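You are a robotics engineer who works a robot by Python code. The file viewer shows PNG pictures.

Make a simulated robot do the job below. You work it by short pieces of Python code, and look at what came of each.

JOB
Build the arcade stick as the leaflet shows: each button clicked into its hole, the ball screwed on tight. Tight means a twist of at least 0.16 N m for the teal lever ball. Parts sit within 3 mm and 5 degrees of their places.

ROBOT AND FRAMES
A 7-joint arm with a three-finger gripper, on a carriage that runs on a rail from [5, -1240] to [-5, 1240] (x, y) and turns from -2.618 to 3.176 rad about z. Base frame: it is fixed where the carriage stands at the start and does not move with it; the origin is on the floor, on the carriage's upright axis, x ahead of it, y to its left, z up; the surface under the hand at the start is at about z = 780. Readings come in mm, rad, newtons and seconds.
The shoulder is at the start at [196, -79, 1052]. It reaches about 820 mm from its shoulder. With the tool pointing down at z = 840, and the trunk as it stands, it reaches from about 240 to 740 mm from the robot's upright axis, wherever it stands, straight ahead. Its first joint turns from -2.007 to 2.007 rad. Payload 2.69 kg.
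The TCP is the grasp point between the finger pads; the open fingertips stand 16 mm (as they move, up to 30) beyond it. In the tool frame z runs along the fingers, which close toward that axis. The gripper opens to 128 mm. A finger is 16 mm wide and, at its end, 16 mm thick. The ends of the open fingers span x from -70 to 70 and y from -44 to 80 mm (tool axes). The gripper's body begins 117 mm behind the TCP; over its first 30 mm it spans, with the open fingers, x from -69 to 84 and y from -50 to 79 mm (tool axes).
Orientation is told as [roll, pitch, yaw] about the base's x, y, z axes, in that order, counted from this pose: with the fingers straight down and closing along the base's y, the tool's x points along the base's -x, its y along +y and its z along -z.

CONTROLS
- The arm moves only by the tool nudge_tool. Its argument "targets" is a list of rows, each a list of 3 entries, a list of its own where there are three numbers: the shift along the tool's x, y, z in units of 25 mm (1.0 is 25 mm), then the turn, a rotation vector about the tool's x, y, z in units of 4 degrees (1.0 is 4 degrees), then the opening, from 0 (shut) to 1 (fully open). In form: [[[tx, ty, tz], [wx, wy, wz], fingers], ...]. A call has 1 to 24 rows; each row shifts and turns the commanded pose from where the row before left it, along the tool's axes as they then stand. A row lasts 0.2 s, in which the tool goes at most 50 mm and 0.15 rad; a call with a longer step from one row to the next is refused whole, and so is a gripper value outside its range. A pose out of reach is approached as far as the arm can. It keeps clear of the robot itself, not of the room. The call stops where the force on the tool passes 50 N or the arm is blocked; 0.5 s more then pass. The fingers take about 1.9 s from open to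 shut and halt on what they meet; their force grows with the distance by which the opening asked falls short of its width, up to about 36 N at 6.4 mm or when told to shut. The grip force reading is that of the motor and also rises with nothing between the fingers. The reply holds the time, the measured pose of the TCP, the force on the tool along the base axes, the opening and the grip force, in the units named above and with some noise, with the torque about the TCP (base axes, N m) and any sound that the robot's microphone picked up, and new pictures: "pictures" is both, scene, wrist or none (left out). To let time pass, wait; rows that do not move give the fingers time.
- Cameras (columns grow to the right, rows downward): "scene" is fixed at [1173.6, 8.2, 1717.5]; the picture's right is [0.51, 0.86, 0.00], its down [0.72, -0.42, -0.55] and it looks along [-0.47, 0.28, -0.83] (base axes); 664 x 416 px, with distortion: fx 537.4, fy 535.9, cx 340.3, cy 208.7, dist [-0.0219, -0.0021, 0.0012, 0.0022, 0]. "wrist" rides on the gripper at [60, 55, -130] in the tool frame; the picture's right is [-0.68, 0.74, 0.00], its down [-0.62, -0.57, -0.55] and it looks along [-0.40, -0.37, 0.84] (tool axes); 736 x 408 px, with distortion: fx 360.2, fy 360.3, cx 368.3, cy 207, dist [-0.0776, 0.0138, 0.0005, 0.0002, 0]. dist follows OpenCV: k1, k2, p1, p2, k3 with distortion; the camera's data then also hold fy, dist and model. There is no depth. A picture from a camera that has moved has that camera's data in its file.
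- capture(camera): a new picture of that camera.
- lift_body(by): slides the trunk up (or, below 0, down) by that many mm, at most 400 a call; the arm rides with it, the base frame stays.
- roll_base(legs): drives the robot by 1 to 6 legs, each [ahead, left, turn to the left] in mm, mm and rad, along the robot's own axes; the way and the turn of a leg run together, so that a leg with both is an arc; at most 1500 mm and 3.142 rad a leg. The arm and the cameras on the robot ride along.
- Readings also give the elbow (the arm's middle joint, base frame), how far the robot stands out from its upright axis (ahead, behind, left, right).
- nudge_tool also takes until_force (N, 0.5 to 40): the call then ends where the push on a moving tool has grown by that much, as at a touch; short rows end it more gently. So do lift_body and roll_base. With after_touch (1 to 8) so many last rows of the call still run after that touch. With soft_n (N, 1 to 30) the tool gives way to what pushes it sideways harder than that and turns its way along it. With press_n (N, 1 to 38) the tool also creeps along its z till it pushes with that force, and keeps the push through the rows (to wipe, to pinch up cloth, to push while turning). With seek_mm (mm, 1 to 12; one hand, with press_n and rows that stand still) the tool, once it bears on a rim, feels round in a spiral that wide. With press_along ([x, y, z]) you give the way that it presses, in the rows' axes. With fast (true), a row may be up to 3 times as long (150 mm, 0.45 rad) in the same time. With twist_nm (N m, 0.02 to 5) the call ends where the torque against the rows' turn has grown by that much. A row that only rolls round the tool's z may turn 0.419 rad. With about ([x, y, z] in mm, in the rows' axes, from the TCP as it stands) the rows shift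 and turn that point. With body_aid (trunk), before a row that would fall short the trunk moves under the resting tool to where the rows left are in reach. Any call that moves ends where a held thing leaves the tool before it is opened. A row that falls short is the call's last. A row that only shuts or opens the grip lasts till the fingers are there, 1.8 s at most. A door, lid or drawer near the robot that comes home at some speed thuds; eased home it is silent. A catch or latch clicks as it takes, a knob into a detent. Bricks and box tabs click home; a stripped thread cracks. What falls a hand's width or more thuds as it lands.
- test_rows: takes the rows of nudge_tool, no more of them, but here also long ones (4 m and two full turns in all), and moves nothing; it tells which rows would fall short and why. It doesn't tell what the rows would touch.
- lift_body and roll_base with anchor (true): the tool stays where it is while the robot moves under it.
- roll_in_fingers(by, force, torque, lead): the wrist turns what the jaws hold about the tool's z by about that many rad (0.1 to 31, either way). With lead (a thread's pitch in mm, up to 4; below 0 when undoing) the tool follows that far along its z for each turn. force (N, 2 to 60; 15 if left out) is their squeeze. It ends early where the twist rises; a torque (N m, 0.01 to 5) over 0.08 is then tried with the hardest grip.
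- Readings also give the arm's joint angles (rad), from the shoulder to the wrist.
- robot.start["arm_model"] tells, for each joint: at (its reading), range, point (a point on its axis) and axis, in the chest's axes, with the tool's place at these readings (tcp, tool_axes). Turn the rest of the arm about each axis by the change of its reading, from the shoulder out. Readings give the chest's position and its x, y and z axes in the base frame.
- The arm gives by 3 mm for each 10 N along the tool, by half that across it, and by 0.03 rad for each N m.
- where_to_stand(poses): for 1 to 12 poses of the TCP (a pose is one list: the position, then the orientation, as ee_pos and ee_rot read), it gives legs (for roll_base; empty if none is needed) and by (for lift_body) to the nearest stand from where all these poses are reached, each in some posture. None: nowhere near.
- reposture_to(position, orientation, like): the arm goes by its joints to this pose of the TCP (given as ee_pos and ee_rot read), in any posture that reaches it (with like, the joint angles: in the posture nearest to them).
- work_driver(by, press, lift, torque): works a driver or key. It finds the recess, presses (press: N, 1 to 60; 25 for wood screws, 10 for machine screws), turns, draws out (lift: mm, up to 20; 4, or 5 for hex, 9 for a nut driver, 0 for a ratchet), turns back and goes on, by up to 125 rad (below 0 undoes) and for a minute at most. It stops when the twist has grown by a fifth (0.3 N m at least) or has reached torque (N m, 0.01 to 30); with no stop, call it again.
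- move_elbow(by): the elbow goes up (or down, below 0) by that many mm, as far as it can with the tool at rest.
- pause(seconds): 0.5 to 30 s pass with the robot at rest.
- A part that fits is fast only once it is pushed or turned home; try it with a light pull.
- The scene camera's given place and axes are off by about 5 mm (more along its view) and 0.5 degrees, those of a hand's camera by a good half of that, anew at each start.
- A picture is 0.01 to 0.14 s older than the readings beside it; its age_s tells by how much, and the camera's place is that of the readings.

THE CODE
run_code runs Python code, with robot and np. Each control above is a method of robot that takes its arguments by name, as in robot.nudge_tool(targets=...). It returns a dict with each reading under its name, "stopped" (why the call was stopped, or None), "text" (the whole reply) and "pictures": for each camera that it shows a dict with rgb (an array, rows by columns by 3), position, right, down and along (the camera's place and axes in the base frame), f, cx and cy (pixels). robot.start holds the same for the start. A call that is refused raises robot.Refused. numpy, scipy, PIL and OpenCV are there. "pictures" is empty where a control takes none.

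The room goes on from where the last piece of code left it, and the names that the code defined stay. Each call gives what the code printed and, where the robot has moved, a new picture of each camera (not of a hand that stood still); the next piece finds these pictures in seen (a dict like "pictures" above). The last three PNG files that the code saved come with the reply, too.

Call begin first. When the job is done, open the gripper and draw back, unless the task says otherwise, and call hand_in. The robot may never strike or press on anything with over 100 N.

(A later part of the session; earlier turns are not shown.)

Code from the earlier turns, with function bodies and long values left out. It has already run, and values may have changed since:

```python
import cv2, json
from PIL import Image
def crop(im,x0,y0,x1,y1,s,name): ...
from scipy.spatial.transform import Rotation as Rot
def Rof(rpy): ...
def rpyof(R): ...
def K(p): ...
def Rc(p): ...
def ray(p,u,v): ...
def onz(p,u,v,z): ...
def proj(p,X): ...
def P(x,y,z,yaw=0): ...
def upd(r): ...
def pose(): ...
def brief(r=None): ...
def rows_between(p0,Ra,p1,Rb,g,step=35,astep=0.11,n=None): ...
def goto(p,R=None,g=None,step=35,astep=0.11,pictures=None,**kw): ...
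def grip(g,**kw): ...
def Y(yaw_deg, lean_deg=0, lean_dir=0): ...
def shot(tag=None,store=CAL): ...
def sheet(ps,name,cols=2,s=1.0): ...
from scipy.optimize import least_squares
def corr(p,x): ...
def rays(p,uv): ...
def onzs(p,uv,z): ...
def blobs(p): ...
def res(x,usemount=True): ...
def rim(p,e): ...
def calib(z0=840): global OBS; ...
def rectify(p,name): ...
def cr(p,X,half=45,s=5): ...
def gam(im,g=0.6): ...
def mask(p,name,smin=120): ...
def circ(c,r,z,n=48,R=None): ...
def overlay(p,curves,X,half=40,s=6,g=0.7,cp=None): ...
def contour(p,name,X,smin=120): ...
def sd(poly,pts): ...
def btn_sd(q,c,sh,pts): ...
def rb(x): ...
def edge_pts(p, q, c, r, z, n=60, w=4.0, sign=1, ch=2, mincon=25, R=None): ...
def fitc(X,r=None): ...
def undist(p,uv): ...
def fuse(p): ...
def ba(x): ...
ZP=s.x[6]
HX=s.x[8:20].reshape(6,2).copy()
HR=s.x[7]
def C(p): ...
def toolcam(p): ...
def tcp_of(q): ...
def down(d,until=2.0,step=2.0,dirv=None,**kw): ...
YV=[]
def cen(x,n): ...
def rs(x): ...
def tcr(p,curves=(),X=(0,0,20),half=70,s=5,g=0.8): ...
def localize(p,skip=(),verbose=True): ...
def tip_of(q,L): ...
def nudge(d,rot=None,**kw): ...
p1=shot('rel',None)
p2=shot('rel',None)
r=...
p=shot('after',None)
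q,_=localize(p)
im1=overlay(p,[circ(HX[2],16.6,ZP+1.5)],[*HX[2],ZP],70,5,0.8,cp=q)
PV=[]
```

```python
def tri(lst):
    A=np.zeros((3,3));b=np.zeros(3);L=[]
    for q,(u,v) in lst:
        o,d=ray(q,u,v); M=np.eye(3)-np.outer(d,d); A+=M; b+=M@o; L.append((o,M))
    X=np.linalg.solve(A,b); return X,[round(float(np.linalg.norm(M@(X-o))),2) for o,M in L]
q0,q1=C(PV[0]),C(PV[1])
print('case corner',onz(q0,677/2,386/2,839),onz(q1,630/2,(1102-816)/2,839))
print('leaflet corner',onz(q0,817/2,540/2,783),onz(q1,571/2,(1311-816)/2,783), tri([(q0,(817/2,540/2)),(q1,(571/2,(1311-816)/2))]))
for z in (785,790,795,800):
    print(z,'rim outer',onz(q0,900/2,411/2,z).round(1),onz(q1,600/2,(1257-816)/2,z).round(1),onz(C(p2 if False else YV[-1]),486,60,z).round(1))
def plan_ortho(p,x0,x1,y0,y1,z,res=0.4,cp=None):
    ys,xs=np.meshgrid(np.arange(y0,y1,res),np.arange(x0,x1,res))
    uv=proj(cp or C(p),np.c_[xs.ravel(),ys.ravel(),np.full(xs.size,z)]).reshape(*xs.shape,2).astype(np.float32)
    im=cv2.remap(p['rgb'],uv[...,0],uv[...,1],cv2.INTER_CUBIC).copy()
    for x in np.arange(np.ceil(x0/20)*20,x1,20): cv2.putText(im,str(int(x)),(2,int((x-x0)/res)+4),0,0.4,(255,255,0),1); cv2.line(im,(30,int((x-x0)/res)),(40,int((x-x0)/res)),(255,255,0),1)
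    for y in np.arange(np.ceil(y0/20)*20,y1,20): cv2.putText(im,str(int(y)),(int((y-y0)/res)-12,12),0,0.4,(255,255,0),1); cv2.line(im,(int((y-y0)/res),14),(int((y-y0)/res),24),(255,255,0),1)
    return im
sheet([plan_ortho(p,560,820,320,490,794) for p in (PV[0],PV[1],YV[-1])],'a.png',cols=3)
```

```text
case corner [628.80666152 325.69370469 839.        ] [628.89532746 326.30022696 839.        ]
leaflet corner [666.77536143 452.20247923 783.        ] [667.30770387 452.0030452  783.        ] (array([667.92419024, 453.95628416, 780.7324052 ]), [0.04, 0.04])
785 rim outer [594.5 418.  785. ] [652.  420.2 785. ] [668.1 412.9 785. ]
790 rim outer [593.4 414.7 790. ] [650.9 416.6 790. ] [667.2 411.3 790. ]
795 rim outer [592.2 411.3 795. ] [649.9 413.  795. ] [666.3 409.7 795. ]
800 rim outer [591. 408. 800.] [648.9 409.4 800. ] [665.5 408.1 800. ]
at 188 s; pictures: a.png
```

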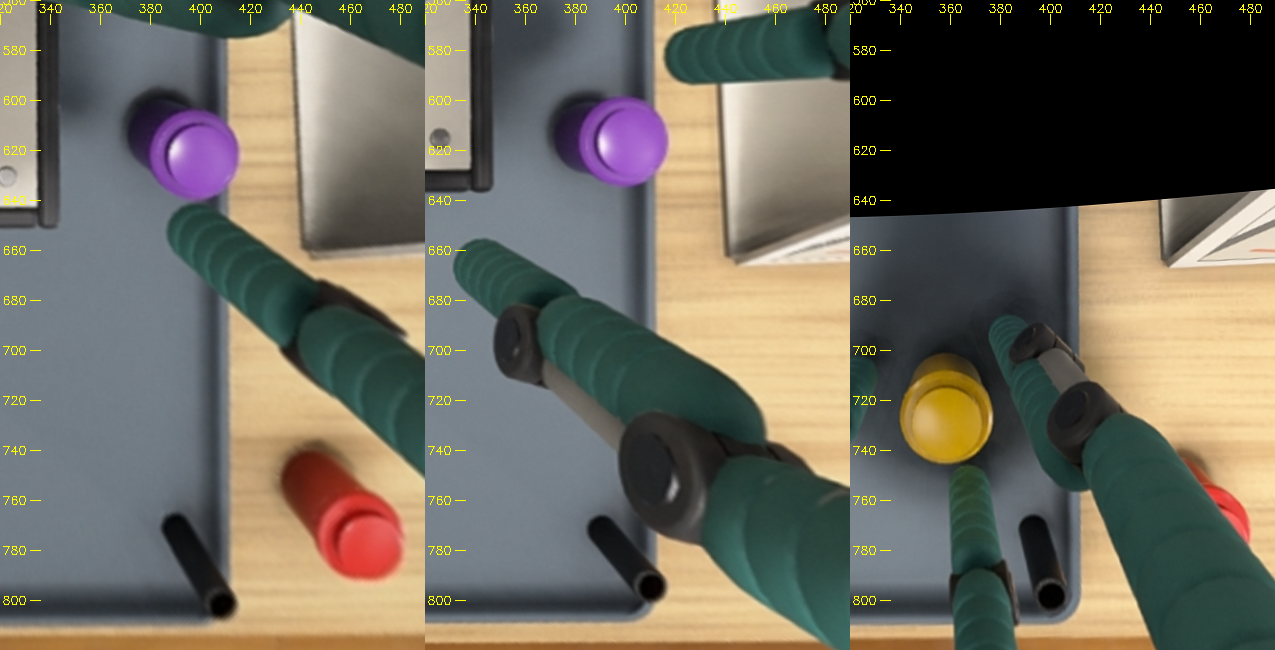

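```python
def flange_ov(p,c,zf,half=70,s=5):
    return overlay(p,[circ(c,16.6,zf)],[c[0],c[1],zf],half,s,0.8)
cP=[615.2,387.5]
goto([612,370,890],Y(155),g=0.36)
goto([*cP,860],Y(155),step=10,until_force=5); p1=shot('p',None); brief()
r=goto([*cP,829.5],Y(155),step=4,until_force=3); p2=shot('p',None); brief()
sheet([flange_ov(p1,cP,810.5),flange_ov(p2,cP,810.5)],'a.png')
```

```text
t=191.8 ee_pos=[613.1, 387.1, 860.4] ee_rot=[0.0, 0.0, 2.704] ft_force=[0.3, -0.4, 0.0] ft_torque=[-0.01, -0.01, -0.01] finger_gap=46.2 grip_force=0.1 stopped=None {'mean force': [0.07, -0.25, 0.08], "joints allow a turn about the tool's z of": [5.585, -0.349]}
t=194.1 ee_pos=[616.4, 387.1, 829.9] ee_rot=[0.0, 0.0, 2.704] ft_force=[0.5, 0.7, 0.6] ft_torque=[0.05, -0.03, 0.03] finger_gap=46.2 grip_force=0.0 stopped=None {'mean force': [0.22, -0.31, 0.19], "joints allow a turn about the tool's z of": [5.585, -0.349]}
at 194 s; pictures: scene, wrist, a.png
```

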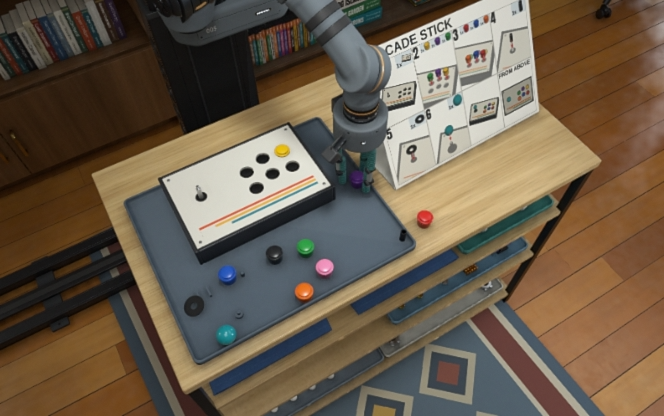

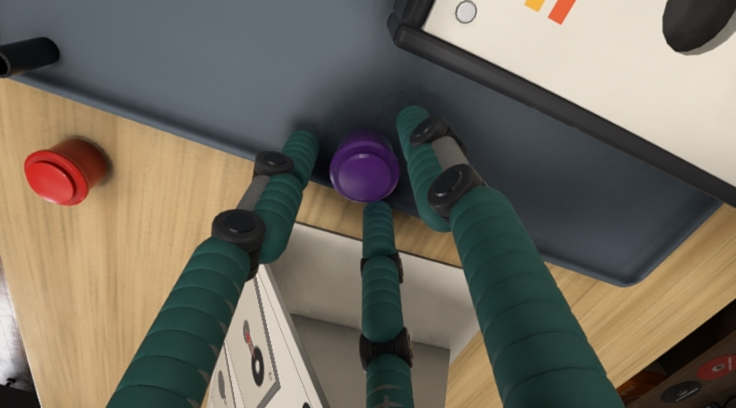

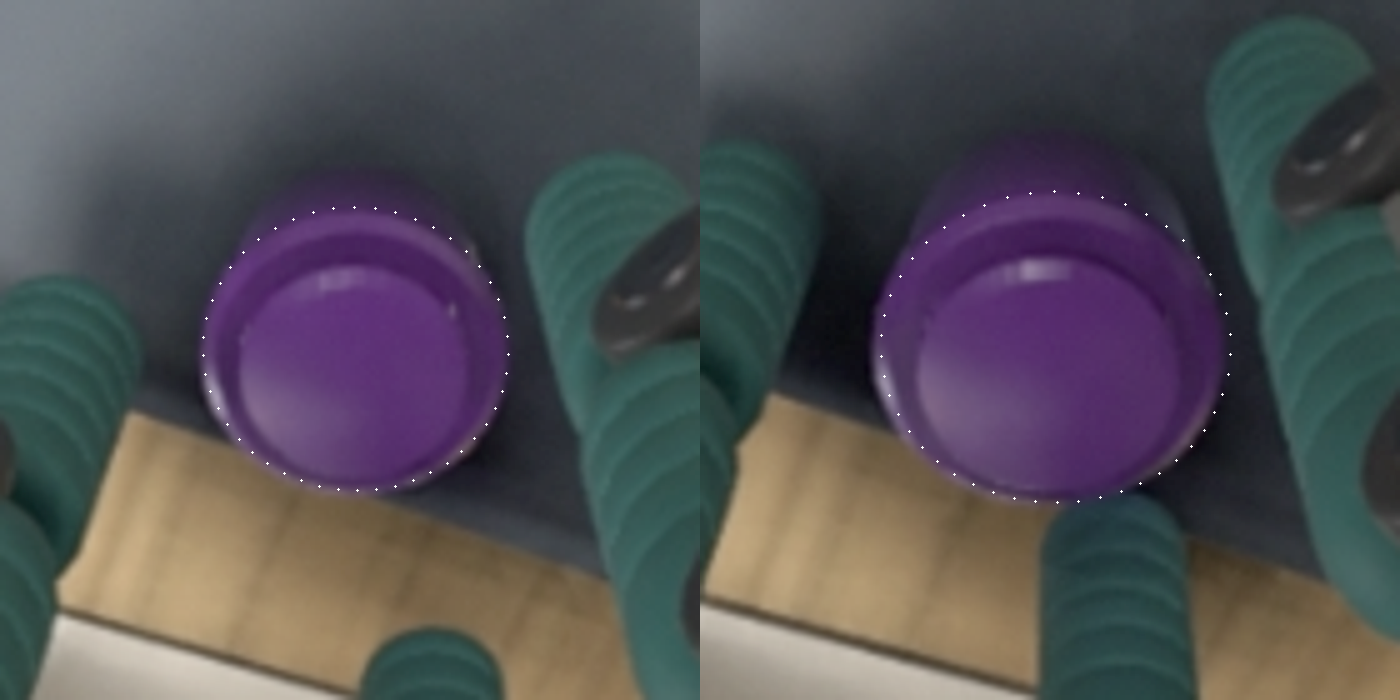

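```python
grip(0.21); brief()
goto([*cP,850],Y(155),step=10); goto([612,370,905],Y(155))
p1=shot('h',None)
def align(j,yaw,L=41,z=885,lean=0,ld=0):
    R=Y(yaw,lean,ld)
    goto([*HX[j],905],R); goto([*HX[j],z],R,step=10)
    p=shot('ins',None); q,_=localize(p,skip=(j,)); t,Rr=tip_of(q,L); e=t[:2]-HX[j]; print('tip',t.round(2),'err',e.round(2),Rr[:,2].round(4))
    return p,q,e
goto([560,290,905],Y(120))
p,q,e=align(1,55); brief()
sheet([tcr(p1,[circ([0,0],16.6,19)]),overlay(p,[circ(HX[1],HR,ZP)],[*HX[1],ZP],70,5,.8,cp=q)],'a.png')
```

```text
t=195.4 ee_pos=[616.6, 387.5, 829.9] ee_rot=[0.0, 0.0, 2.704] ft_force=[-1.2, -0.1, -0.2] ft_torque=[-0.04, -0.01, 0.0] finger_gap=32.5 grip_force=21.6 stopped=None {'mean force': [-0.14, 0.19, -0.03], "joints allow a turn about the tool's z of": [5.585, -0.349]}
holes [4] corr [-0.1723 -0.0233 -0.1231  0.      0.0002 -0.    ]
tip [491.42 230.73 848.62] err [ 0.39 -0.11] [ 0.0086 -0.0062 -0.9999]
t=203.3 ee_pos=[490.9, 231.1, 889.7] ee_rot=[-0.009, 0.0, 0.955] ft_force=[2.7, -2.8, 10.3] ft_torque=[-0.16, -0.02, 0.01] finger_gap=32.8 grip_force=22.0 stopped=None {'mean force': [2.2, -3.69, 11.68], "joints allow a turn about the tool's z of": [4.189, -1.92]}
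at 203 s; pictures: scene, wrist, a.png
```

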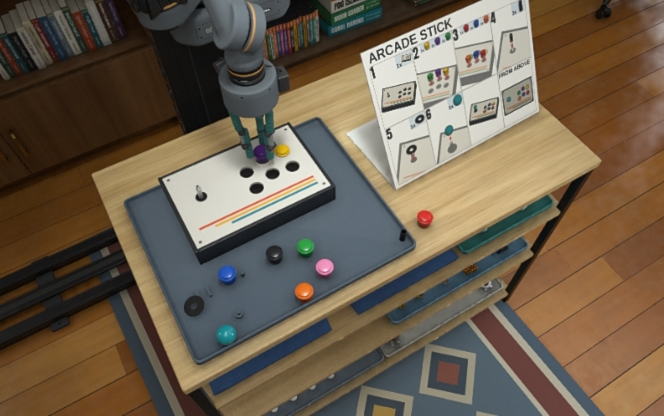

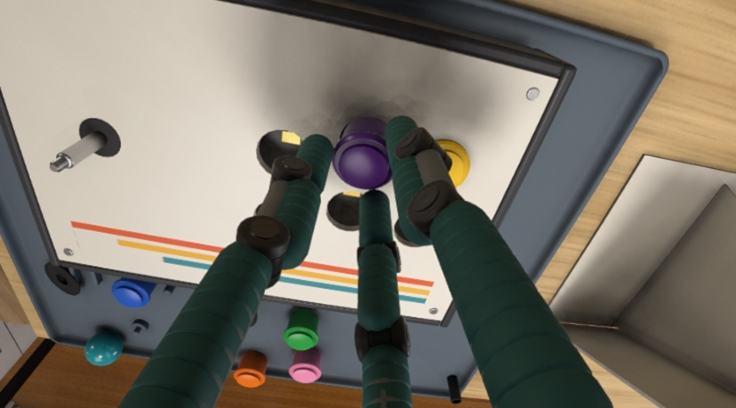

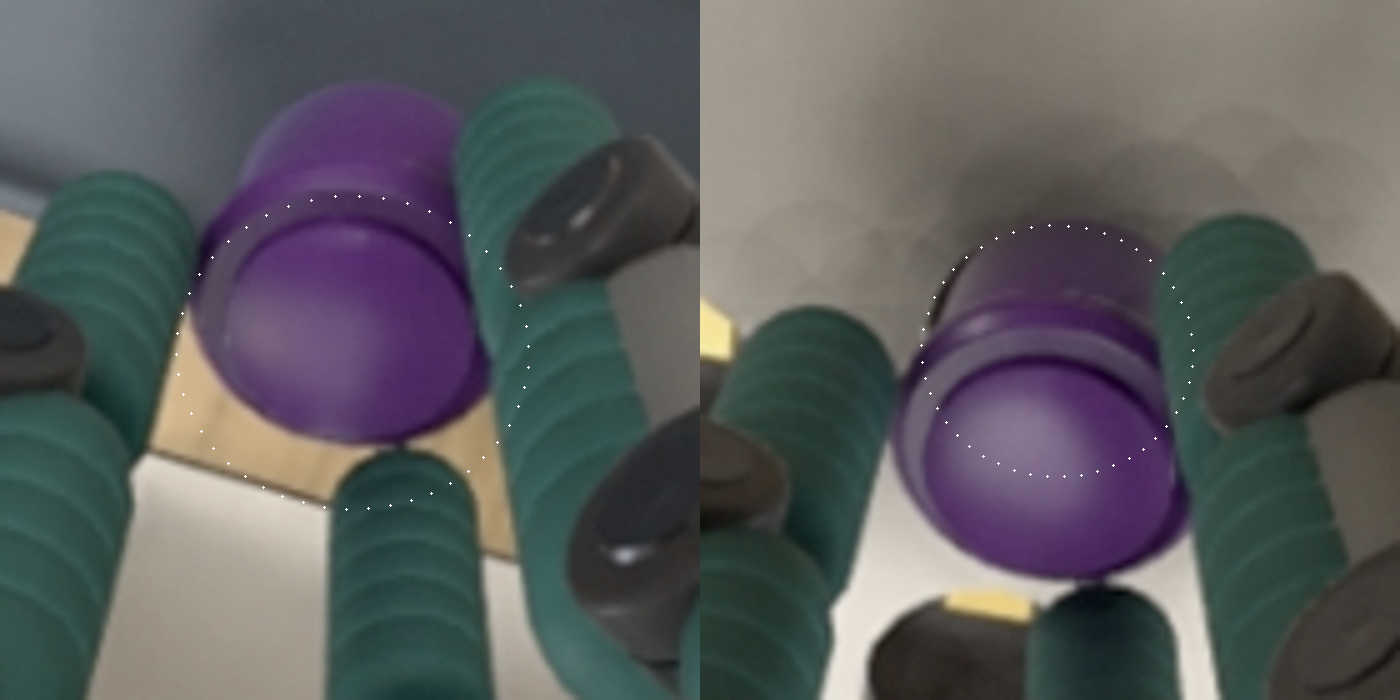

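```python
nudge([0,0,3.5]); p3=shot('h',None); brief()
def btn_curves(c,R):
    # c flange centre, R columns: z = axis pointing to the button's top
    return [circ(c,16.6,0,48,R),circ(c,12.3,4.2,40,R),circ(c,14.3,-22,40,R)]
def bigcrop(p,name,x0=310,y0=95,w=110,h=120,s=8,g=0.6,curves=(),cp=None):
    im=gam(np.array(Image.fromarray(p['rgb']).crop((x0,y0,x0+w,y0+h)).resize((w*s,h*s),Image.BICUBIC)),g).copy()
    for c in curves:
        uv=(proj(cp,c)-[x0,y0]+0.5)*s-0.5
        for w_ in uv: cv2.circle(im,(int(round(w_[0])),int(round(w_[1]))),1,(255,255,255),-1)
    if name: Image.fromarray(im).save(name)
    return im
sheet([bigcrop(p1,None),bigcrop(p3,None)],'a.png')
```

```text
t=204.1 ee_pos=[490.8, 231.2, 890.0] ee_rot=[-0.007, 0.002, 0.955] ft_force=[1.6, -3.6, 0.3] ft_torque=[-0.15, -0.07, 0.0] finger_gap=32.8 grip_force=22.8 stopped=None {'mean force': [1.12, -3.14, 0.88], "joints allow a turn about the tool's z of": [4.189, -1.92]}
at 204 s; pictures: scene, wrist, a.png
```

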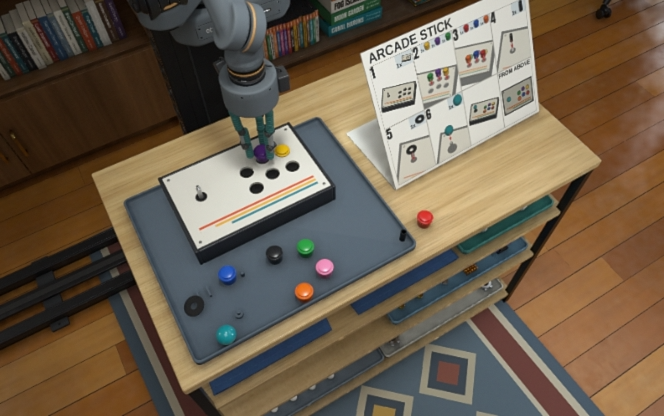

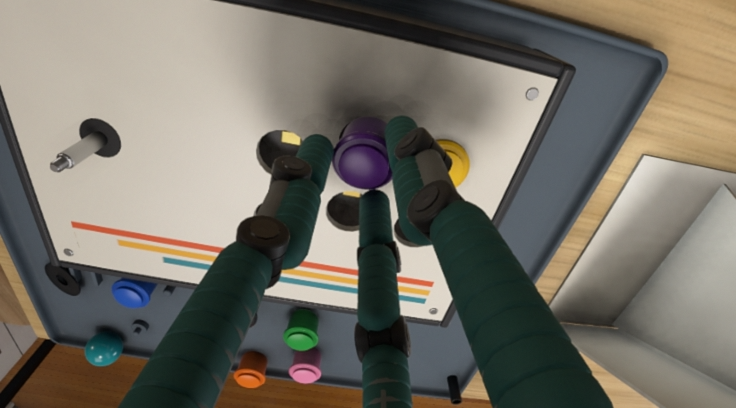

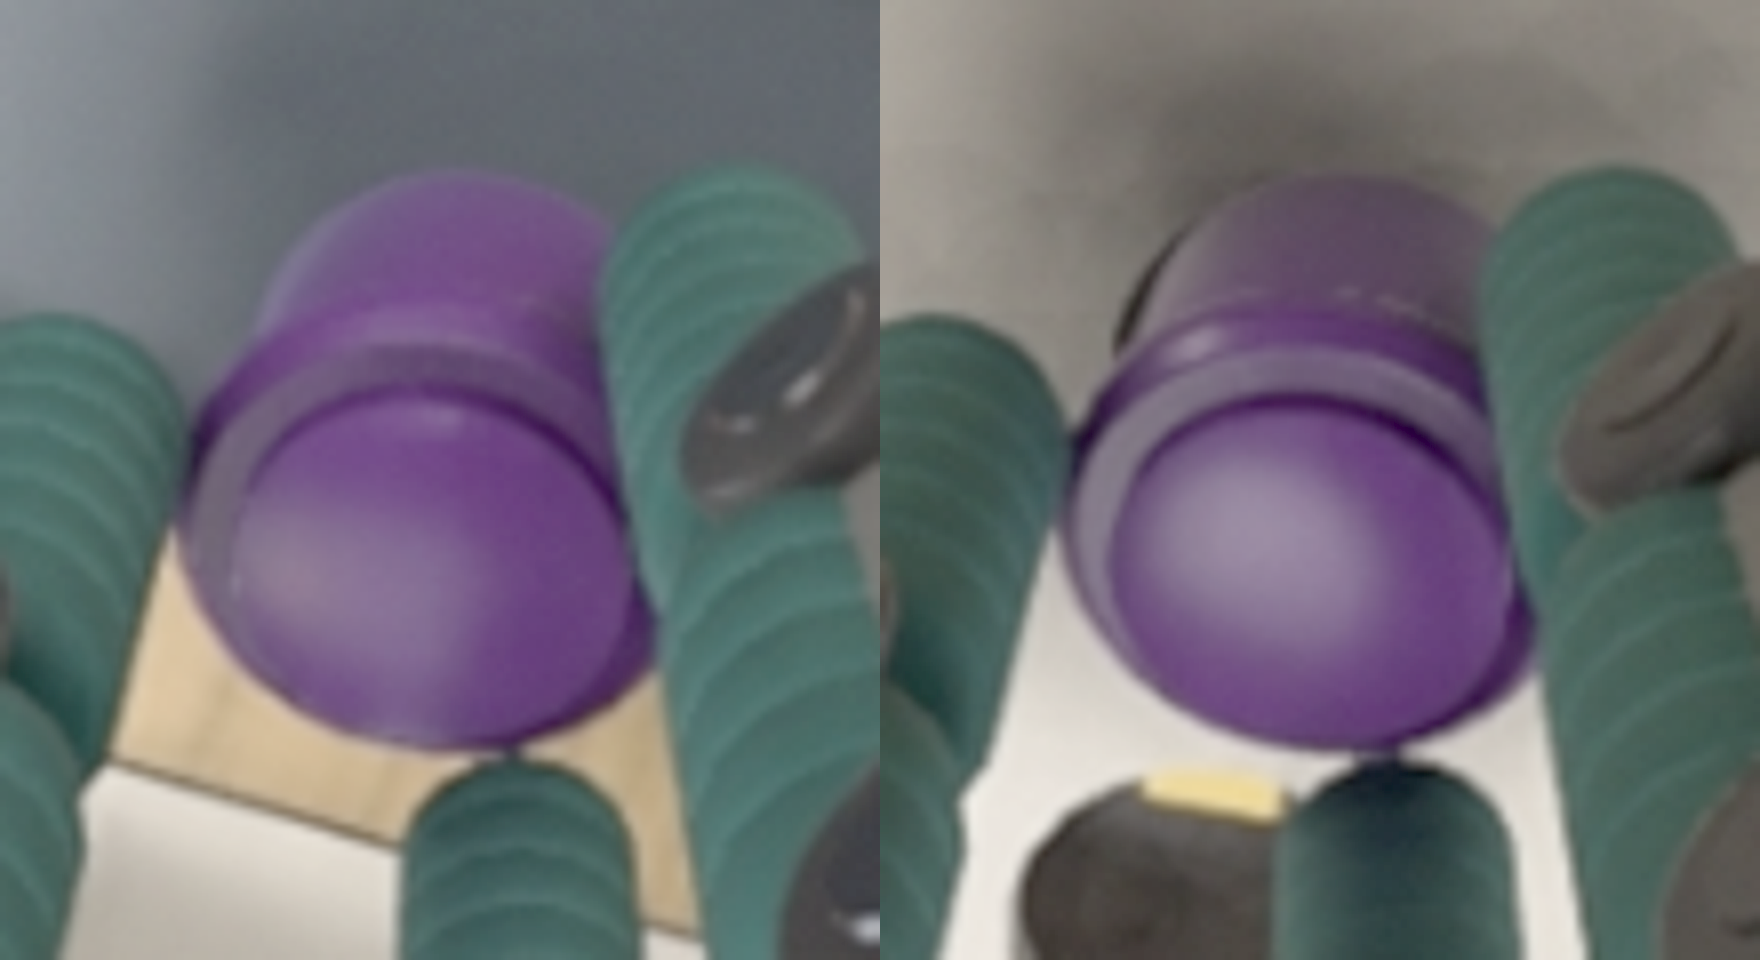

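```python
def uvs(pts,x0=310,y0=95,s=8,off=0): return np.array([[(u-off+.5)/s-.5+x0,(v+.5)/s-.5+y0] for u,v in pts])
def ringdist(q,curve,uv):
    c=proj(q,curve); a=c; b=np.roll(c,-1,0); e=b-a
    t=np.clip(((uv[:,None]-a[None])*e[None]).sum(2)/(e*e).sum(1)[None],0,1)
    d=uv[:,None]-(a[None]+t[...,None]*e[None]); k=np.linalg.norm(d,axis=2).argmin(1); dd=d[np.arange(len(uv)),k]
    return np.linalg.norm(dd,axis=1)*np.sign(((uv-c.mean(0))*dd).sum(1))
def Rbtn(a,b): return Rot.from_rotvec([a,b,0]).as_matrix()@np.diag([1,-1,-1.])
tc=toolcam(p1)
fl=uvs([(180,520),(190,570),(225,640),(270,690),(655,640),(630,680),(580,720)])
fl_lo=uvs([(195,425),(230,375),(300,325),(400,300),(500,303),(570,330)])
pl=uvs([(230,560),(245,490),(300,425),(400,395),(500,412),(580,470),(630,540),(630,610),(590,680),(520,732)])
bo=uvs([(290,270),(340,218),(400,183),(460,172),(530,183),(600,218)])
def f(x):
    R=Rbtn(x[3],x[4]); c=x[:3]
    return np.r_[ringdist(tc,circ(c,16.5,0.5,90,R),fl),ringdist(tc,circ(c,16.5,-1.5,90,R),fl_lo),ringdist(tc,circ(c,12.3,3.5,90,R),pl),ringdist(tc,circ(c,14.1,-22,90,R),bo),x[:2]/0.7]
s=least_squares(f,[0,0,24,0,0],x_scale=[1,1,1,.05,.05]); print(s.x.round(3),np.degrees(s.x[3:]),s.fun.round(1))
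R=Rbtn(*s.x[3:]); c=s.x[:3]; print('axis',R[:,2],'bottom',c-22*R[:,2])
bigcrop(p1,'a.png',curves=[circ(c,16.5,0.5,90,R),circ(c,16.5,-1.5,90,R),circ(c,12.3,3.5,60,R),circ(c,14.1,-22,60,R)],cp=tc)
HB=(c.copy(),R.copy())
```

```text
[-0.591 -0.59  31.102 -0.172  0.021] [-9.87223403  1.22255479] [-0.5 -0.6 -0.4  0.1 -2.2 -1.3 -0.7  0.1 -0.3 -0.6 -0.8 -0.1  0.   0.5  0.3  0.6  0.3  0.1 -0.5  0.7  0.6  0.6  1.8 -0.1 -0.6 -0.1  0.1 -0.1 -0.1 -0.8 -0.8]
axis [-0.02123057 -0.17143865 -0.98496602] bottom [-0.12402322  3.18175666 52.77159203]
at 204 s; pictures: a.png
```

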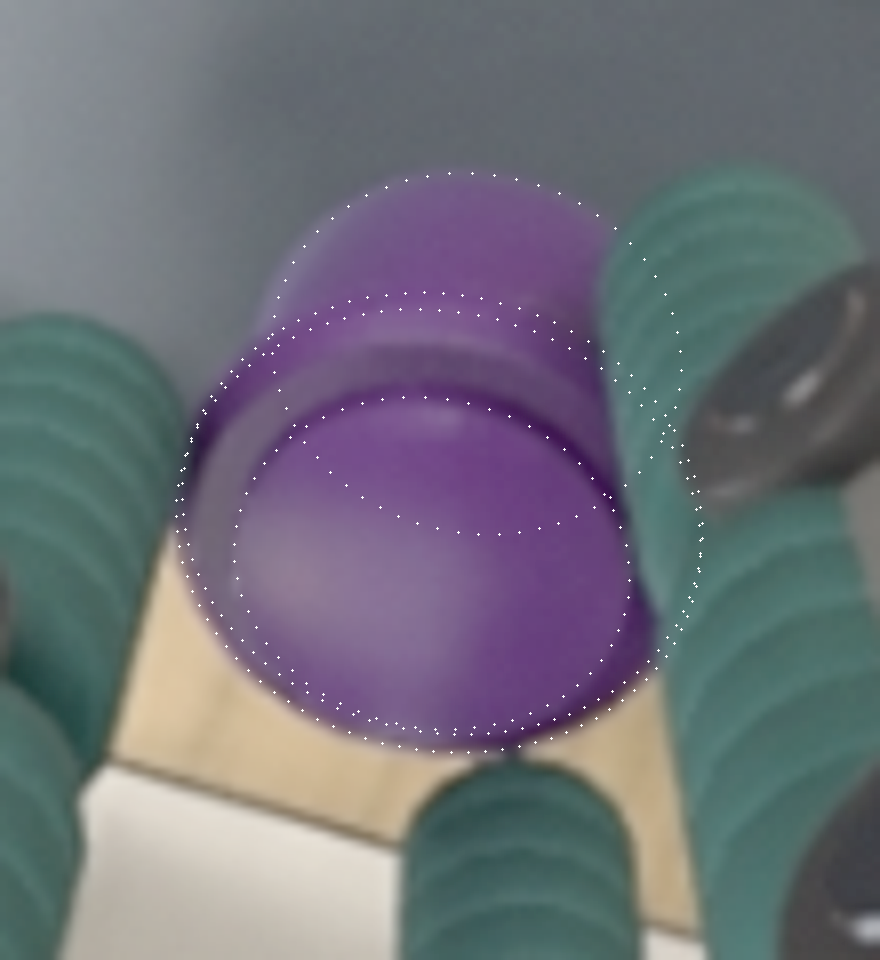

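```python
nudge([0,0,6])
def upright(Rtool,axis_tool):
    a=Rtool@axis_tool; z=np.array([0,0,1.]); v=np.cross(a,z); ang=np.arctan2(np.linalg.norm(v),a@z)
    return Rot.from_rotvec(v/(np.linalg.norm(v)+1e-12)*ang).as_matrix()@Rtool
c,Rb=HB; bot=c-22*Rb[:,2]
Rt=upright(Y(55),Rb[:,2])
goto(np.array([*HX[1],ZP+5])-Rt@bot,Rt,step=5,astep=0.05,until_force=4); p=shot('h',None); brief()
q,_=localize(p,skip=(1,)); t,Rr=tcp_of(q); b=t+Rr@bot; print(b,b[:2]-HX[1],Rr@Rb[:,2])
bigcrop(p,'a.png',curves=[circ(HX[1],HR,ZP,90),circ(b,14.1,0,60)],cp=q)
```

```text
t=206.4 ee_pos=[485.9, 232.8, 895.7] ee_rot=[-0.173, -0.021, 0.958] ft_force=[0.1, -0.3, -0.1] ft_torque=[0.0, -0.04, 0.03] finger_gap=32.8 grip_force=22.4 stopped=None {'mean force': [0.17, 0.28, 0.08], "joints allow a turn about the tool's z of": [3.665, -2.269]}
no holes
[491.99285449 230.47196199 843.49355271] [ 0.96245184 -0.36380155] [0.00078933 0.00076825 0.99999939]
at 206 s; pictures: scene, wrist, a.png
```

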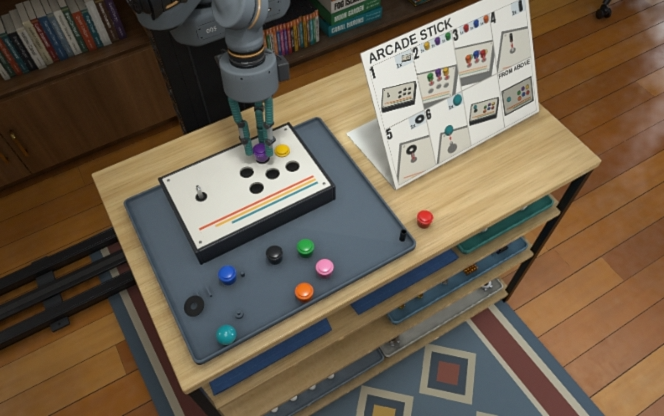

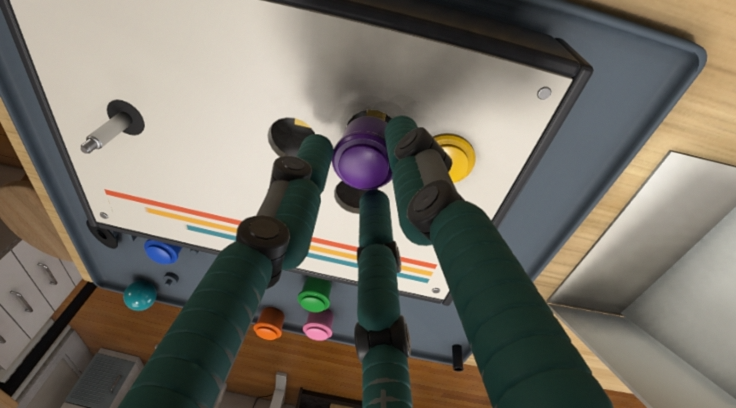

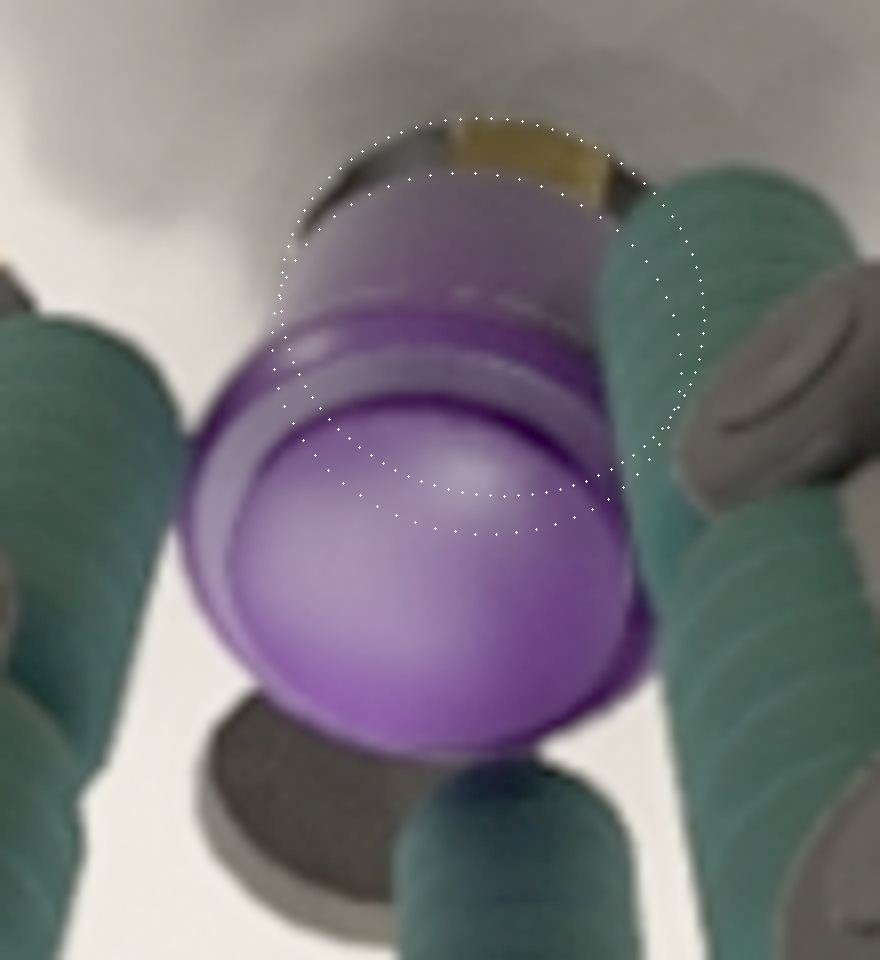

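```python
r=down(4,3.0,1.0,dirv=[-0.15,0.05,-1]); brief()
if not r['stopped']: r=down(11,3.0,1.0); brief()
p=shot('h',None); brief(); q=C(p); t,Rr=tcp_of(q); b=t+Rr@bot; print(b,b[:2]-HX[1])
bigcrop(p,'a.png',curves=[circ(HX[1],HR,ZP,90)],cp=q)
```

```text
t=207.5 ee_pos=[486.0, 233.2, 891.7] ee_rot=[-0.171, -0.021, 0.958] ft_force=[1.0, 0.6, -1.2] ft_torque=[-0.01, -0.02, 0.03] finger_gap=32.8 grip_force=22.4 stopped=None {"joints allow a turn about the tool's z of": [3.665, -2.269]}
t=210.3 ee_pos=[486.5, 232.0, 880.4] ee_rot=[-0.173, -0.021, 0.958] ft_force=[1.1, -0.3, -0.5] ft_torque=[0.0, -0.05, 0.02] finger_gap=32.8 grip_force=22.7 stopped=stopped in row 11: the force on the tool changed by as much as was asked; the commanded pose now lies on the row's line, as far along as the tool got {"joints allow a turn about the tool's z of": [3.665, -2.269], 'stopped in row 11': "the force on the tool changed by as much as was asked; the commanded pose now lies on the row's line, as far along as the tool got"}
t=210.7 ee_pos=[486.8, 232.6, 881.6] ee_rot=[-0.175, -0.021, 0.958] ft_force=[0.9, -0.7, -0.7] ft_torque=[0.0, -0.12, -0.01] finger_gap=32.8 grip_force=21.8 stopped=None {'mean force': [1.41, -0.35, -0.72], "joints allow a turn about the tool's z of": [3.665, -2.269]}
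[492.50692343 230.61151707 829.08696213] [ 1.47652079 -0.22424648]
at 211 s; pictures: scene, wrist, a.png
```

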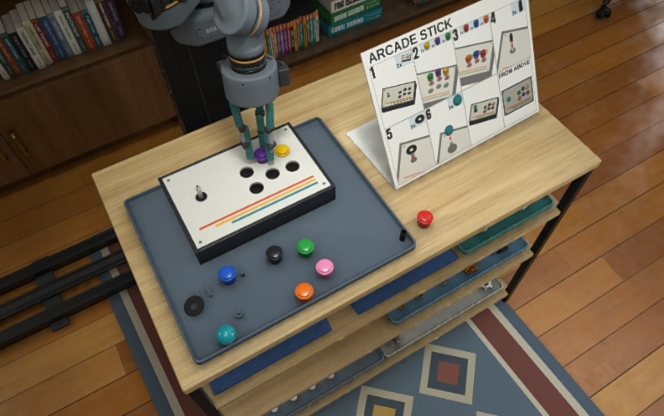

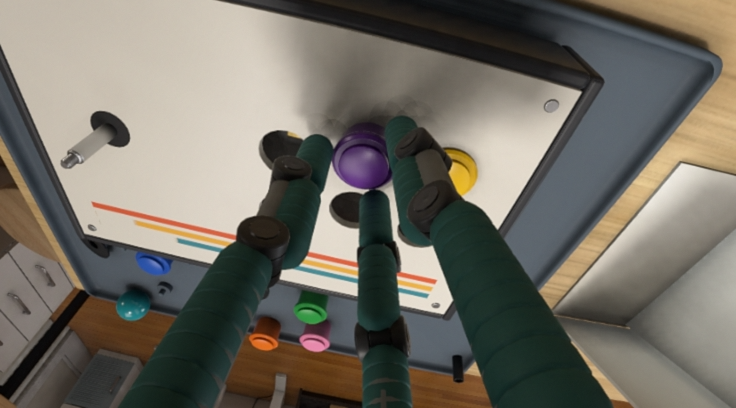

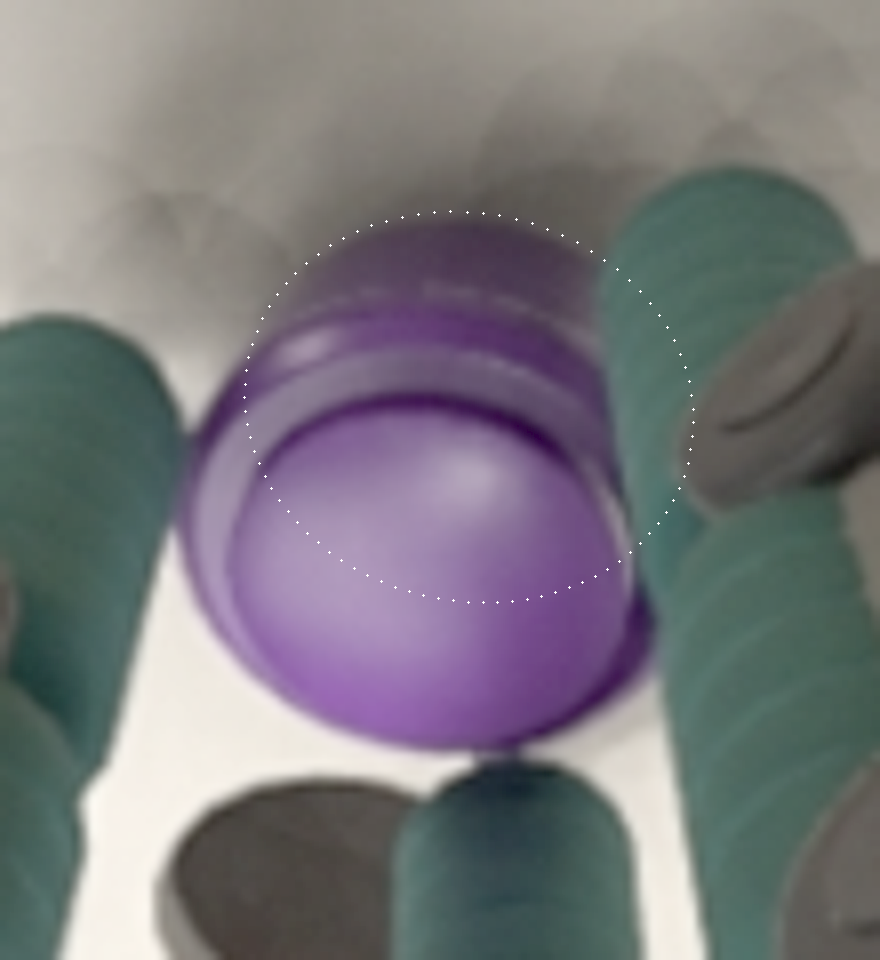

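```python
grip(0.31); brief(); nudge([0,0,14]); goto([*HX[1],897],Y(55)); p=shot('r',None); q,_=localize(p,skip=(1,))
Image.fromarray(overlay(p,[circ(HX[1],16.6,ZP+1.5)],[*HX[1],ZP],70,5,0.8,cp=q)).save('a.png')
```

```text
t=211.8 ee_pos=[486.3, 232.7, 881.4] ee_rot=[-0.174, -0.021, 0.959] ft_force=[0.3, 0.3, 0.7] ft_torque=[0.01, -0.01, 0.0] finger_gap=39.5 grip_force=0.1 stopped=None {'mean force': [0.25, -0.21, -0.08], "joints allow a turn about the tool's z of": [3.665, -2.269]}
holes [4] corr [-0.3382 -0.2155 -0.3927 -0.0002  0.0005 -0.0001]
at 214 s; pictures: scene, wrist, a.png
```

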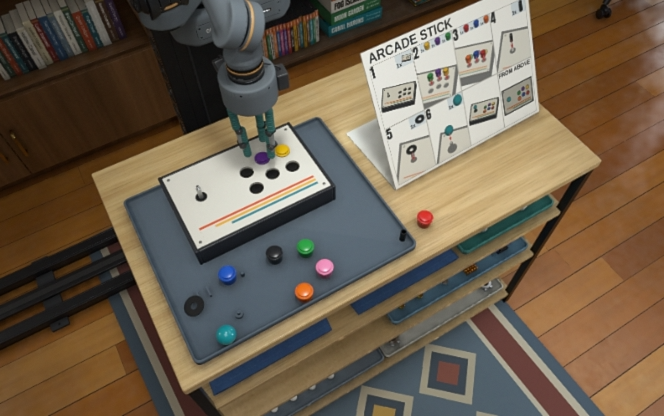

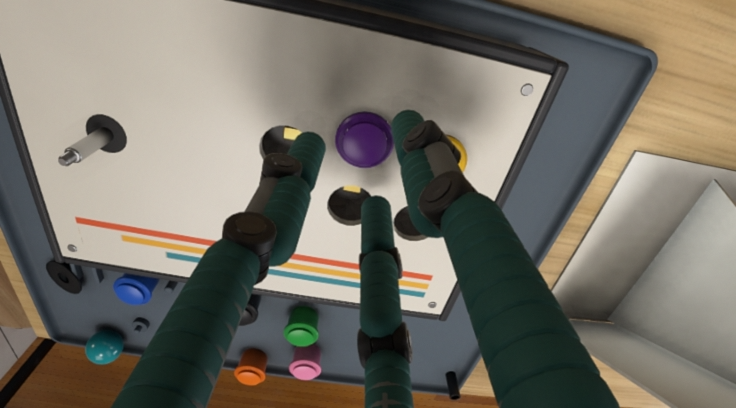

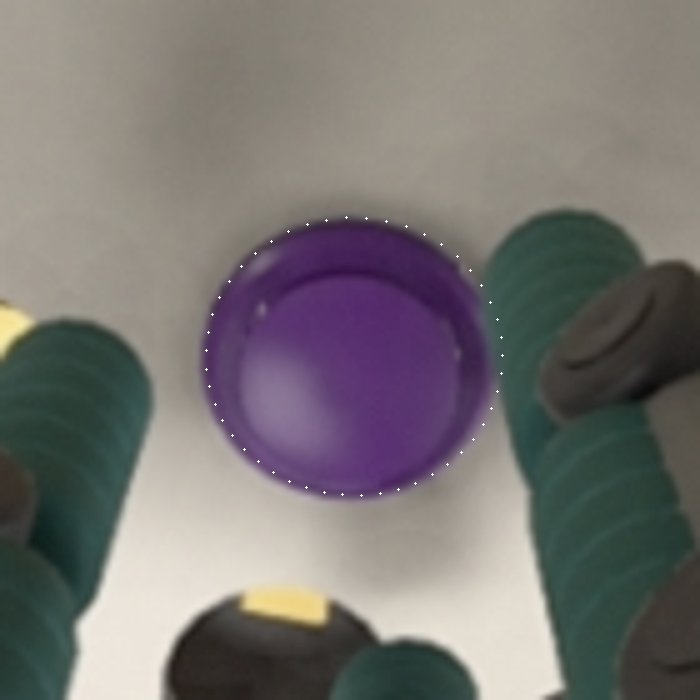

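```python
def press(j,yaw,fmax=18):
    grip(0.03); goto([*HX[j],883],Y(yaw),step=10,until_force=3)
    heard=[]
    r=down(12,3.0,0.5); heard.append(r.get('heard')); print('touch',r['ee_pos'],r['ft_force'],r.get('heard'))
    n=0
    for i in range(12):
        r=nudge([0,0,-1.0]); n+=1; heard.append(r.get('heard')); print('  ',r['ee_pos'][2],r['ft_force'],r.get('heard'))
        if r['ft_force'][2]>fmax: break
    nudge([0,0,n+20]); return [h for h in heard if h]
print(press(1,55)); FREE=[0,3,4,5]
goto([520,225,915],Y(45),g=0.42)
r=upd(robot.roll_base(legs=[[0,-85,0]]))
cG=[707.7,214.0]
goto([690,214,905],Y(45)); goto([*cG,862],Y(15),step=15); p1=shot('g',None); brief()
r=goto([*cG,827.5],Y(15),step=4,until_force=3); p2=shot('g',None); brief()
sheet([flange_ov(p1,cG,810.5),flange_ov(p2,cG,810.5)],'a.png')
```

```text
touch [489.4, 229.9, 876.2] [-0.6, 0.0, 0.3] None
   876.2 [-0.3, -0.8, 2.4] None
   876.3 [-2.4, 1.4, 3.2] snap
   876.2 [-0.5, -0.9, 4.9] None
   876.0 [-0.8, -0.7, 8.9] None
   876.0 [-1.0, -1.4, 10.0] None
   876.0 [-0.7, -0.4, 13.1] None
   875.9 [-1.1, -1.4, 15.1] None
   875.9 [-1.3, -1.0, 18.3] None
['snap']
t=230.1 ee_pos=[707.7, 215.1, 860.8] ee_rot=[0.0, -0.001, 0.257] ft_force=[-0.1, -0.3, -0.3] ft_torque=[0.01, 0.04, 0.01] finger_gap=53.5 grip_force=0.1 stopped=None {'mean force': [0.05, 0.08, 0.16], "joints allow a turn about the tool's z of": [3.665, -2.269]}
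t=232.7 ee_pos=[709.9, 213.3, 827.9] ee_rot=[-0.001, -0.001, 0.266] ft_force=[-0.2, 0.7, 0.2] ft_torque=[0.0, 0.02, -0.01] finger_gap=53.5 grip_force=0.1 stopped=None {'mean force': [0.33, -0.59, -0.33], "joints allow a turn about the tool's z of": [3.665, -2.443]}
at 233 s; pictures: scene, wrist, a.png
```

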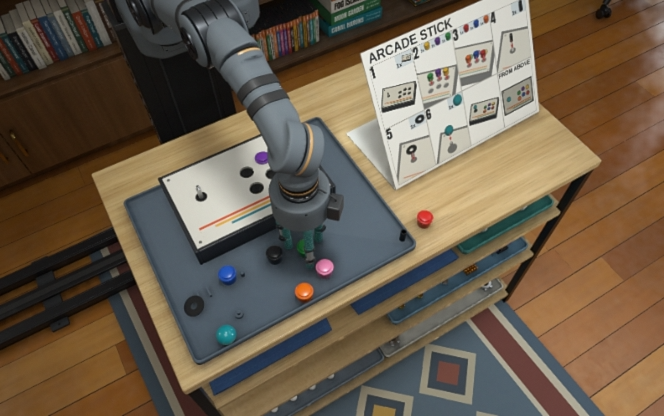

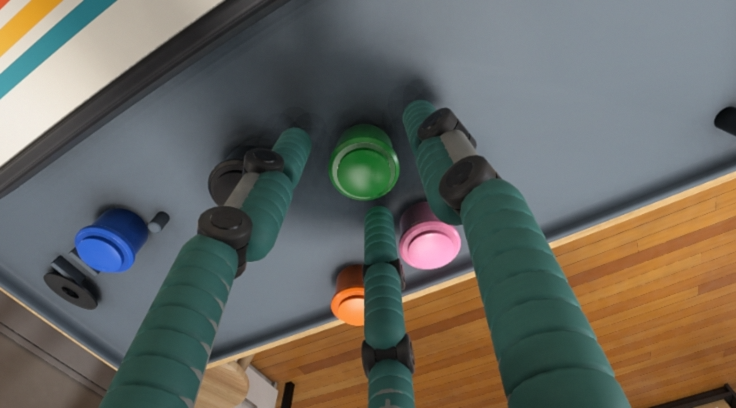

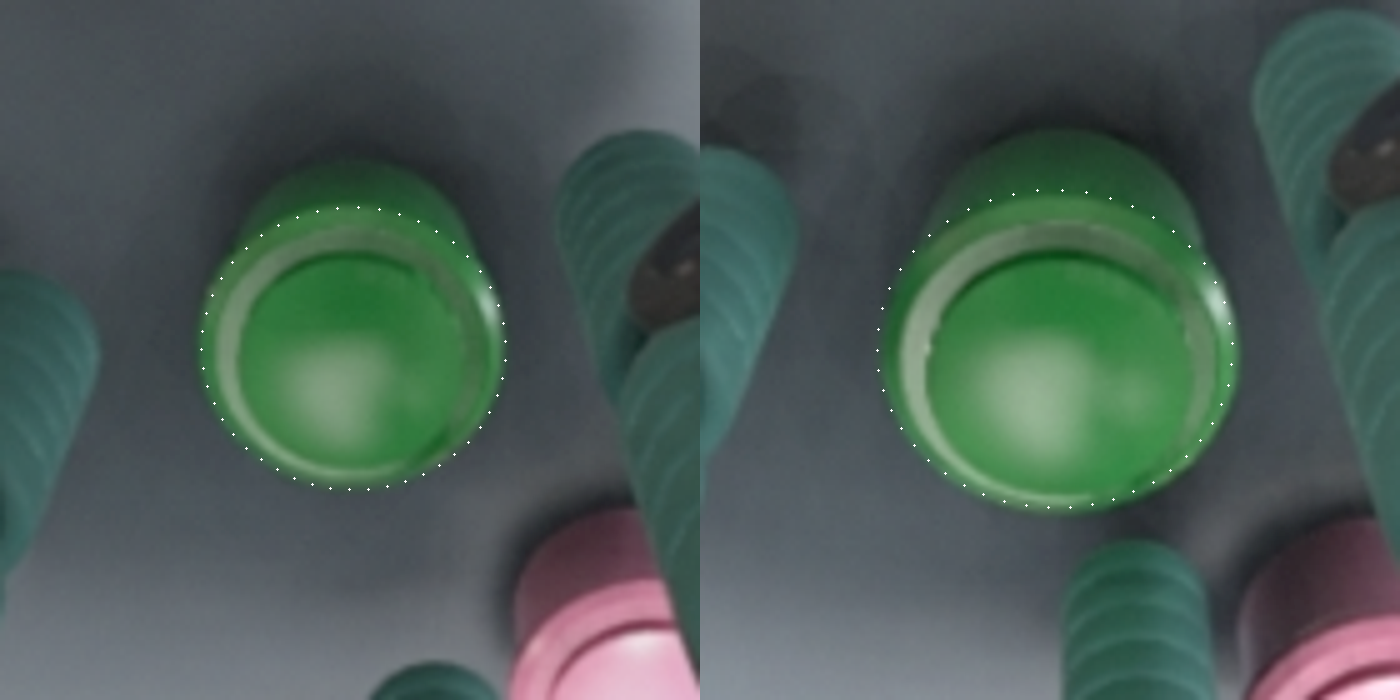

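```python
nudge([-1.5,0.3,0]); grip(0.21); p1=shot('h',None); brief()
r=down(8,6,2,dirv=[0,0,1]); brief(); p2=shot('h',None)
goto([700,210,905],Y(15),step=15); p3=shot('h',None); brief()
sheet([tcr(p,[circ([0,0],16.6,17)],s=4) for p in (p1,p2,p3)],'a.png',cols=3)
```

```text
t=235.0 ee_pos=[707.0, 213.6, 828.5] ee_rot=[-0.001, -0.001, 0.266] ft_force=[-0.4, 0.6, 0.7] ft_torque=[0.02, 0.01, -0.01] finger_gap=32.4 grip_force=23.4 stopped=None {'mean force': [0.06, 0.06, 0.15], "joints allow a turn about the tool's z of": [3.665, -2.443]}
t=236.2 ee_pos=[707.1, 214.0, 837.1] ee_rot=[-0.001, -0.001, 0.266] ft_force=[-0.1, -0.5, -0.2] ft_torque=[0.01, -0.01, 0.01] finger_gap=32.4 grip_force=23.2 stopped=None {"joints allow a turn about the tool's z of": [3.665, -2.443]}
t=238.1 ee_pos=[698.5, 209.8, 905.1] ee_rot=[-0.002, -0.005, 0.259] ft_force=[0.2, 0.8, -0.3] ft_torque=[0.0, -0.02, -0.02] finger_gap=32.4 grip_force=23.2 stopped=None {'mean force': [0.08, -0.1, 0.55], "joints allow a turn about the tool's z of": [3.665, -2.269]}
at 238 s; pictures: scene, wrist, a.png
```

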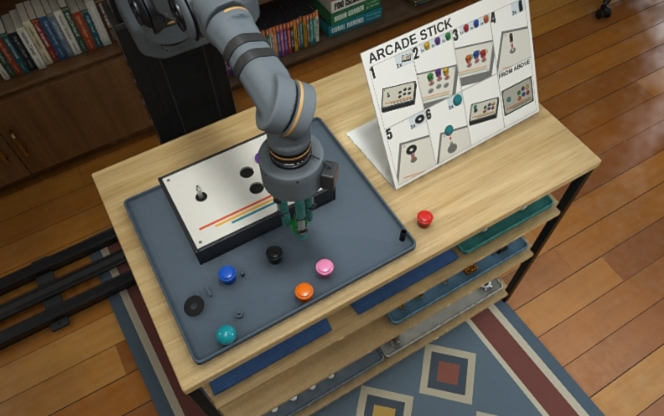

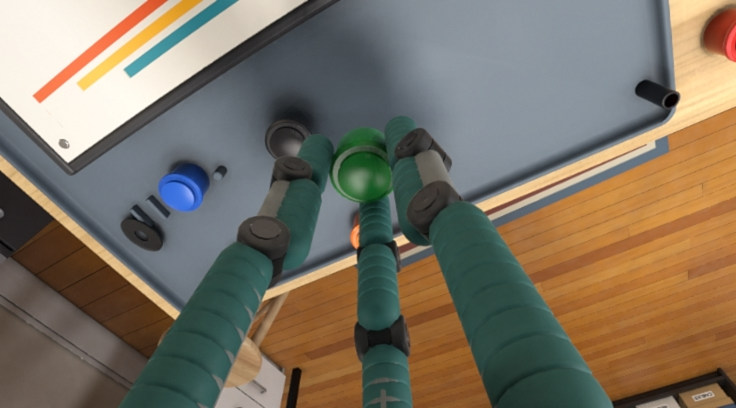

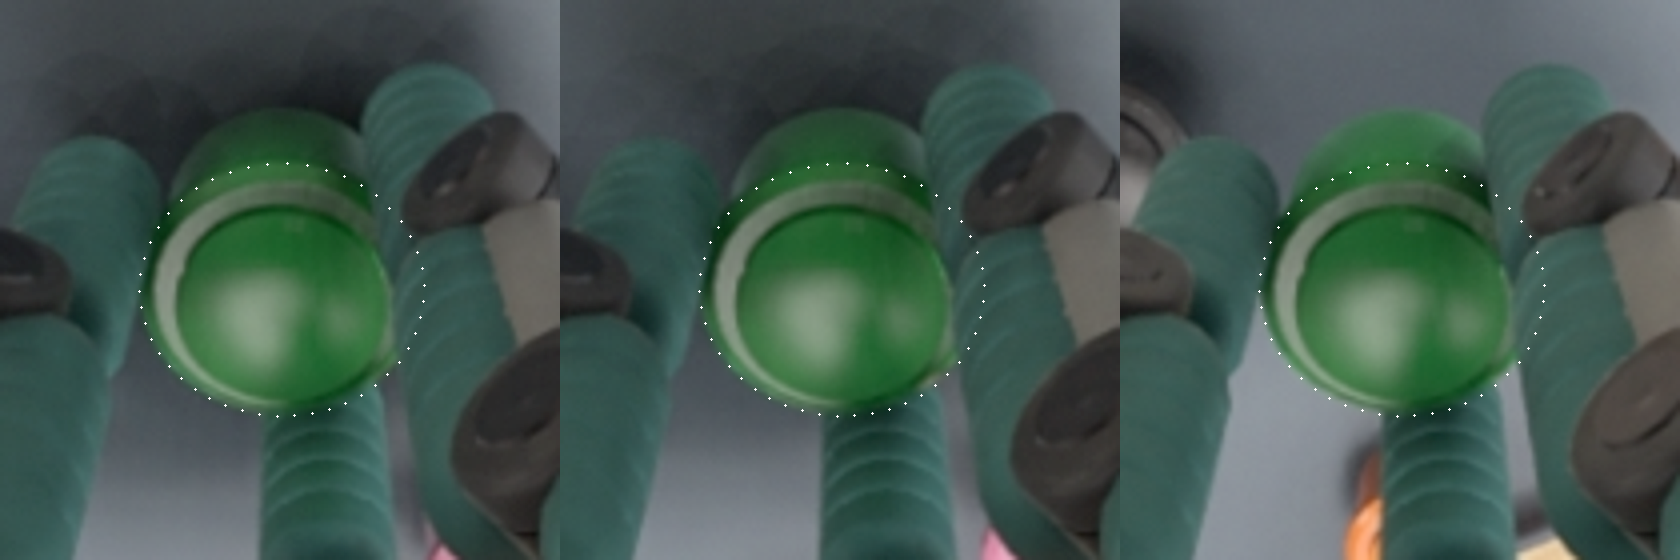

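```python
def align(j,yaw,L=41,z=885,lean=0,ld=0):
    R=Y(yaw,lean,ld)
    goto([*HX[j],905],R); p0=shot('pre',None)
    r=goto([*HX[j],z],R,step=4,until_force=3)
    p=shot('ins',None); q,_=localize(p,skip=(j,)); t,Rr=tip_of(q,L); e=t[:2]-HX[j]; print('tip',t.round(2),'err',e.round(2),Rr[:,2].round(4))
    return p,q,e,r
def lower_in(j,e,ztarget=871.5):
    z=pose()[0][2]
    r=down(3,3.5,1.0,dirv=[-e[0]/3,-e[1]/3,-1])
    if not r['stopped']: r=down(z-3-ztarget,3.5,1.0)
    brief(); return r
p,q,e,r=align(0,80)
if not r['stopped']: r=lower_in(0,e)
p2=shot('h',None)
sheet([overlay(p,[circ(HX[0],HR,ZP)],[*HX[0],ZP],70,5,.8,cp=q),tcr(p2,[circ([0,0],16.6,17.5)])],'a.png')
```

```text
no holes
tip [505.4  186.3  843.68] err [-1.84 -0.73] [-0.0002  0.0007 -1.    ]
t=245.1 ee_pos=[510.0, 187.8, 881.1] ee_rot=[-0.001, -0.002, 1.4] ft_force=[-0.4, 0.2, 0.1] ft_torque=[-0.04, 0.03, -0.01] finger_gap=32.4 grip_force=23.8 stopped=stopped in row 3: the force on the tool changed by as much as was asked; the commanded pose now lies on the row's line, as far along as the tool got {"joints allow a turn about the tool's z of": [4.538, -1.571], 'stopped in row 3': "the force on the tool changed by as much as was asked; the commanded pose now lies on the row's line, as far along as the tool got"}
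at 245 s; pictures: scene, wrist, a.png
```

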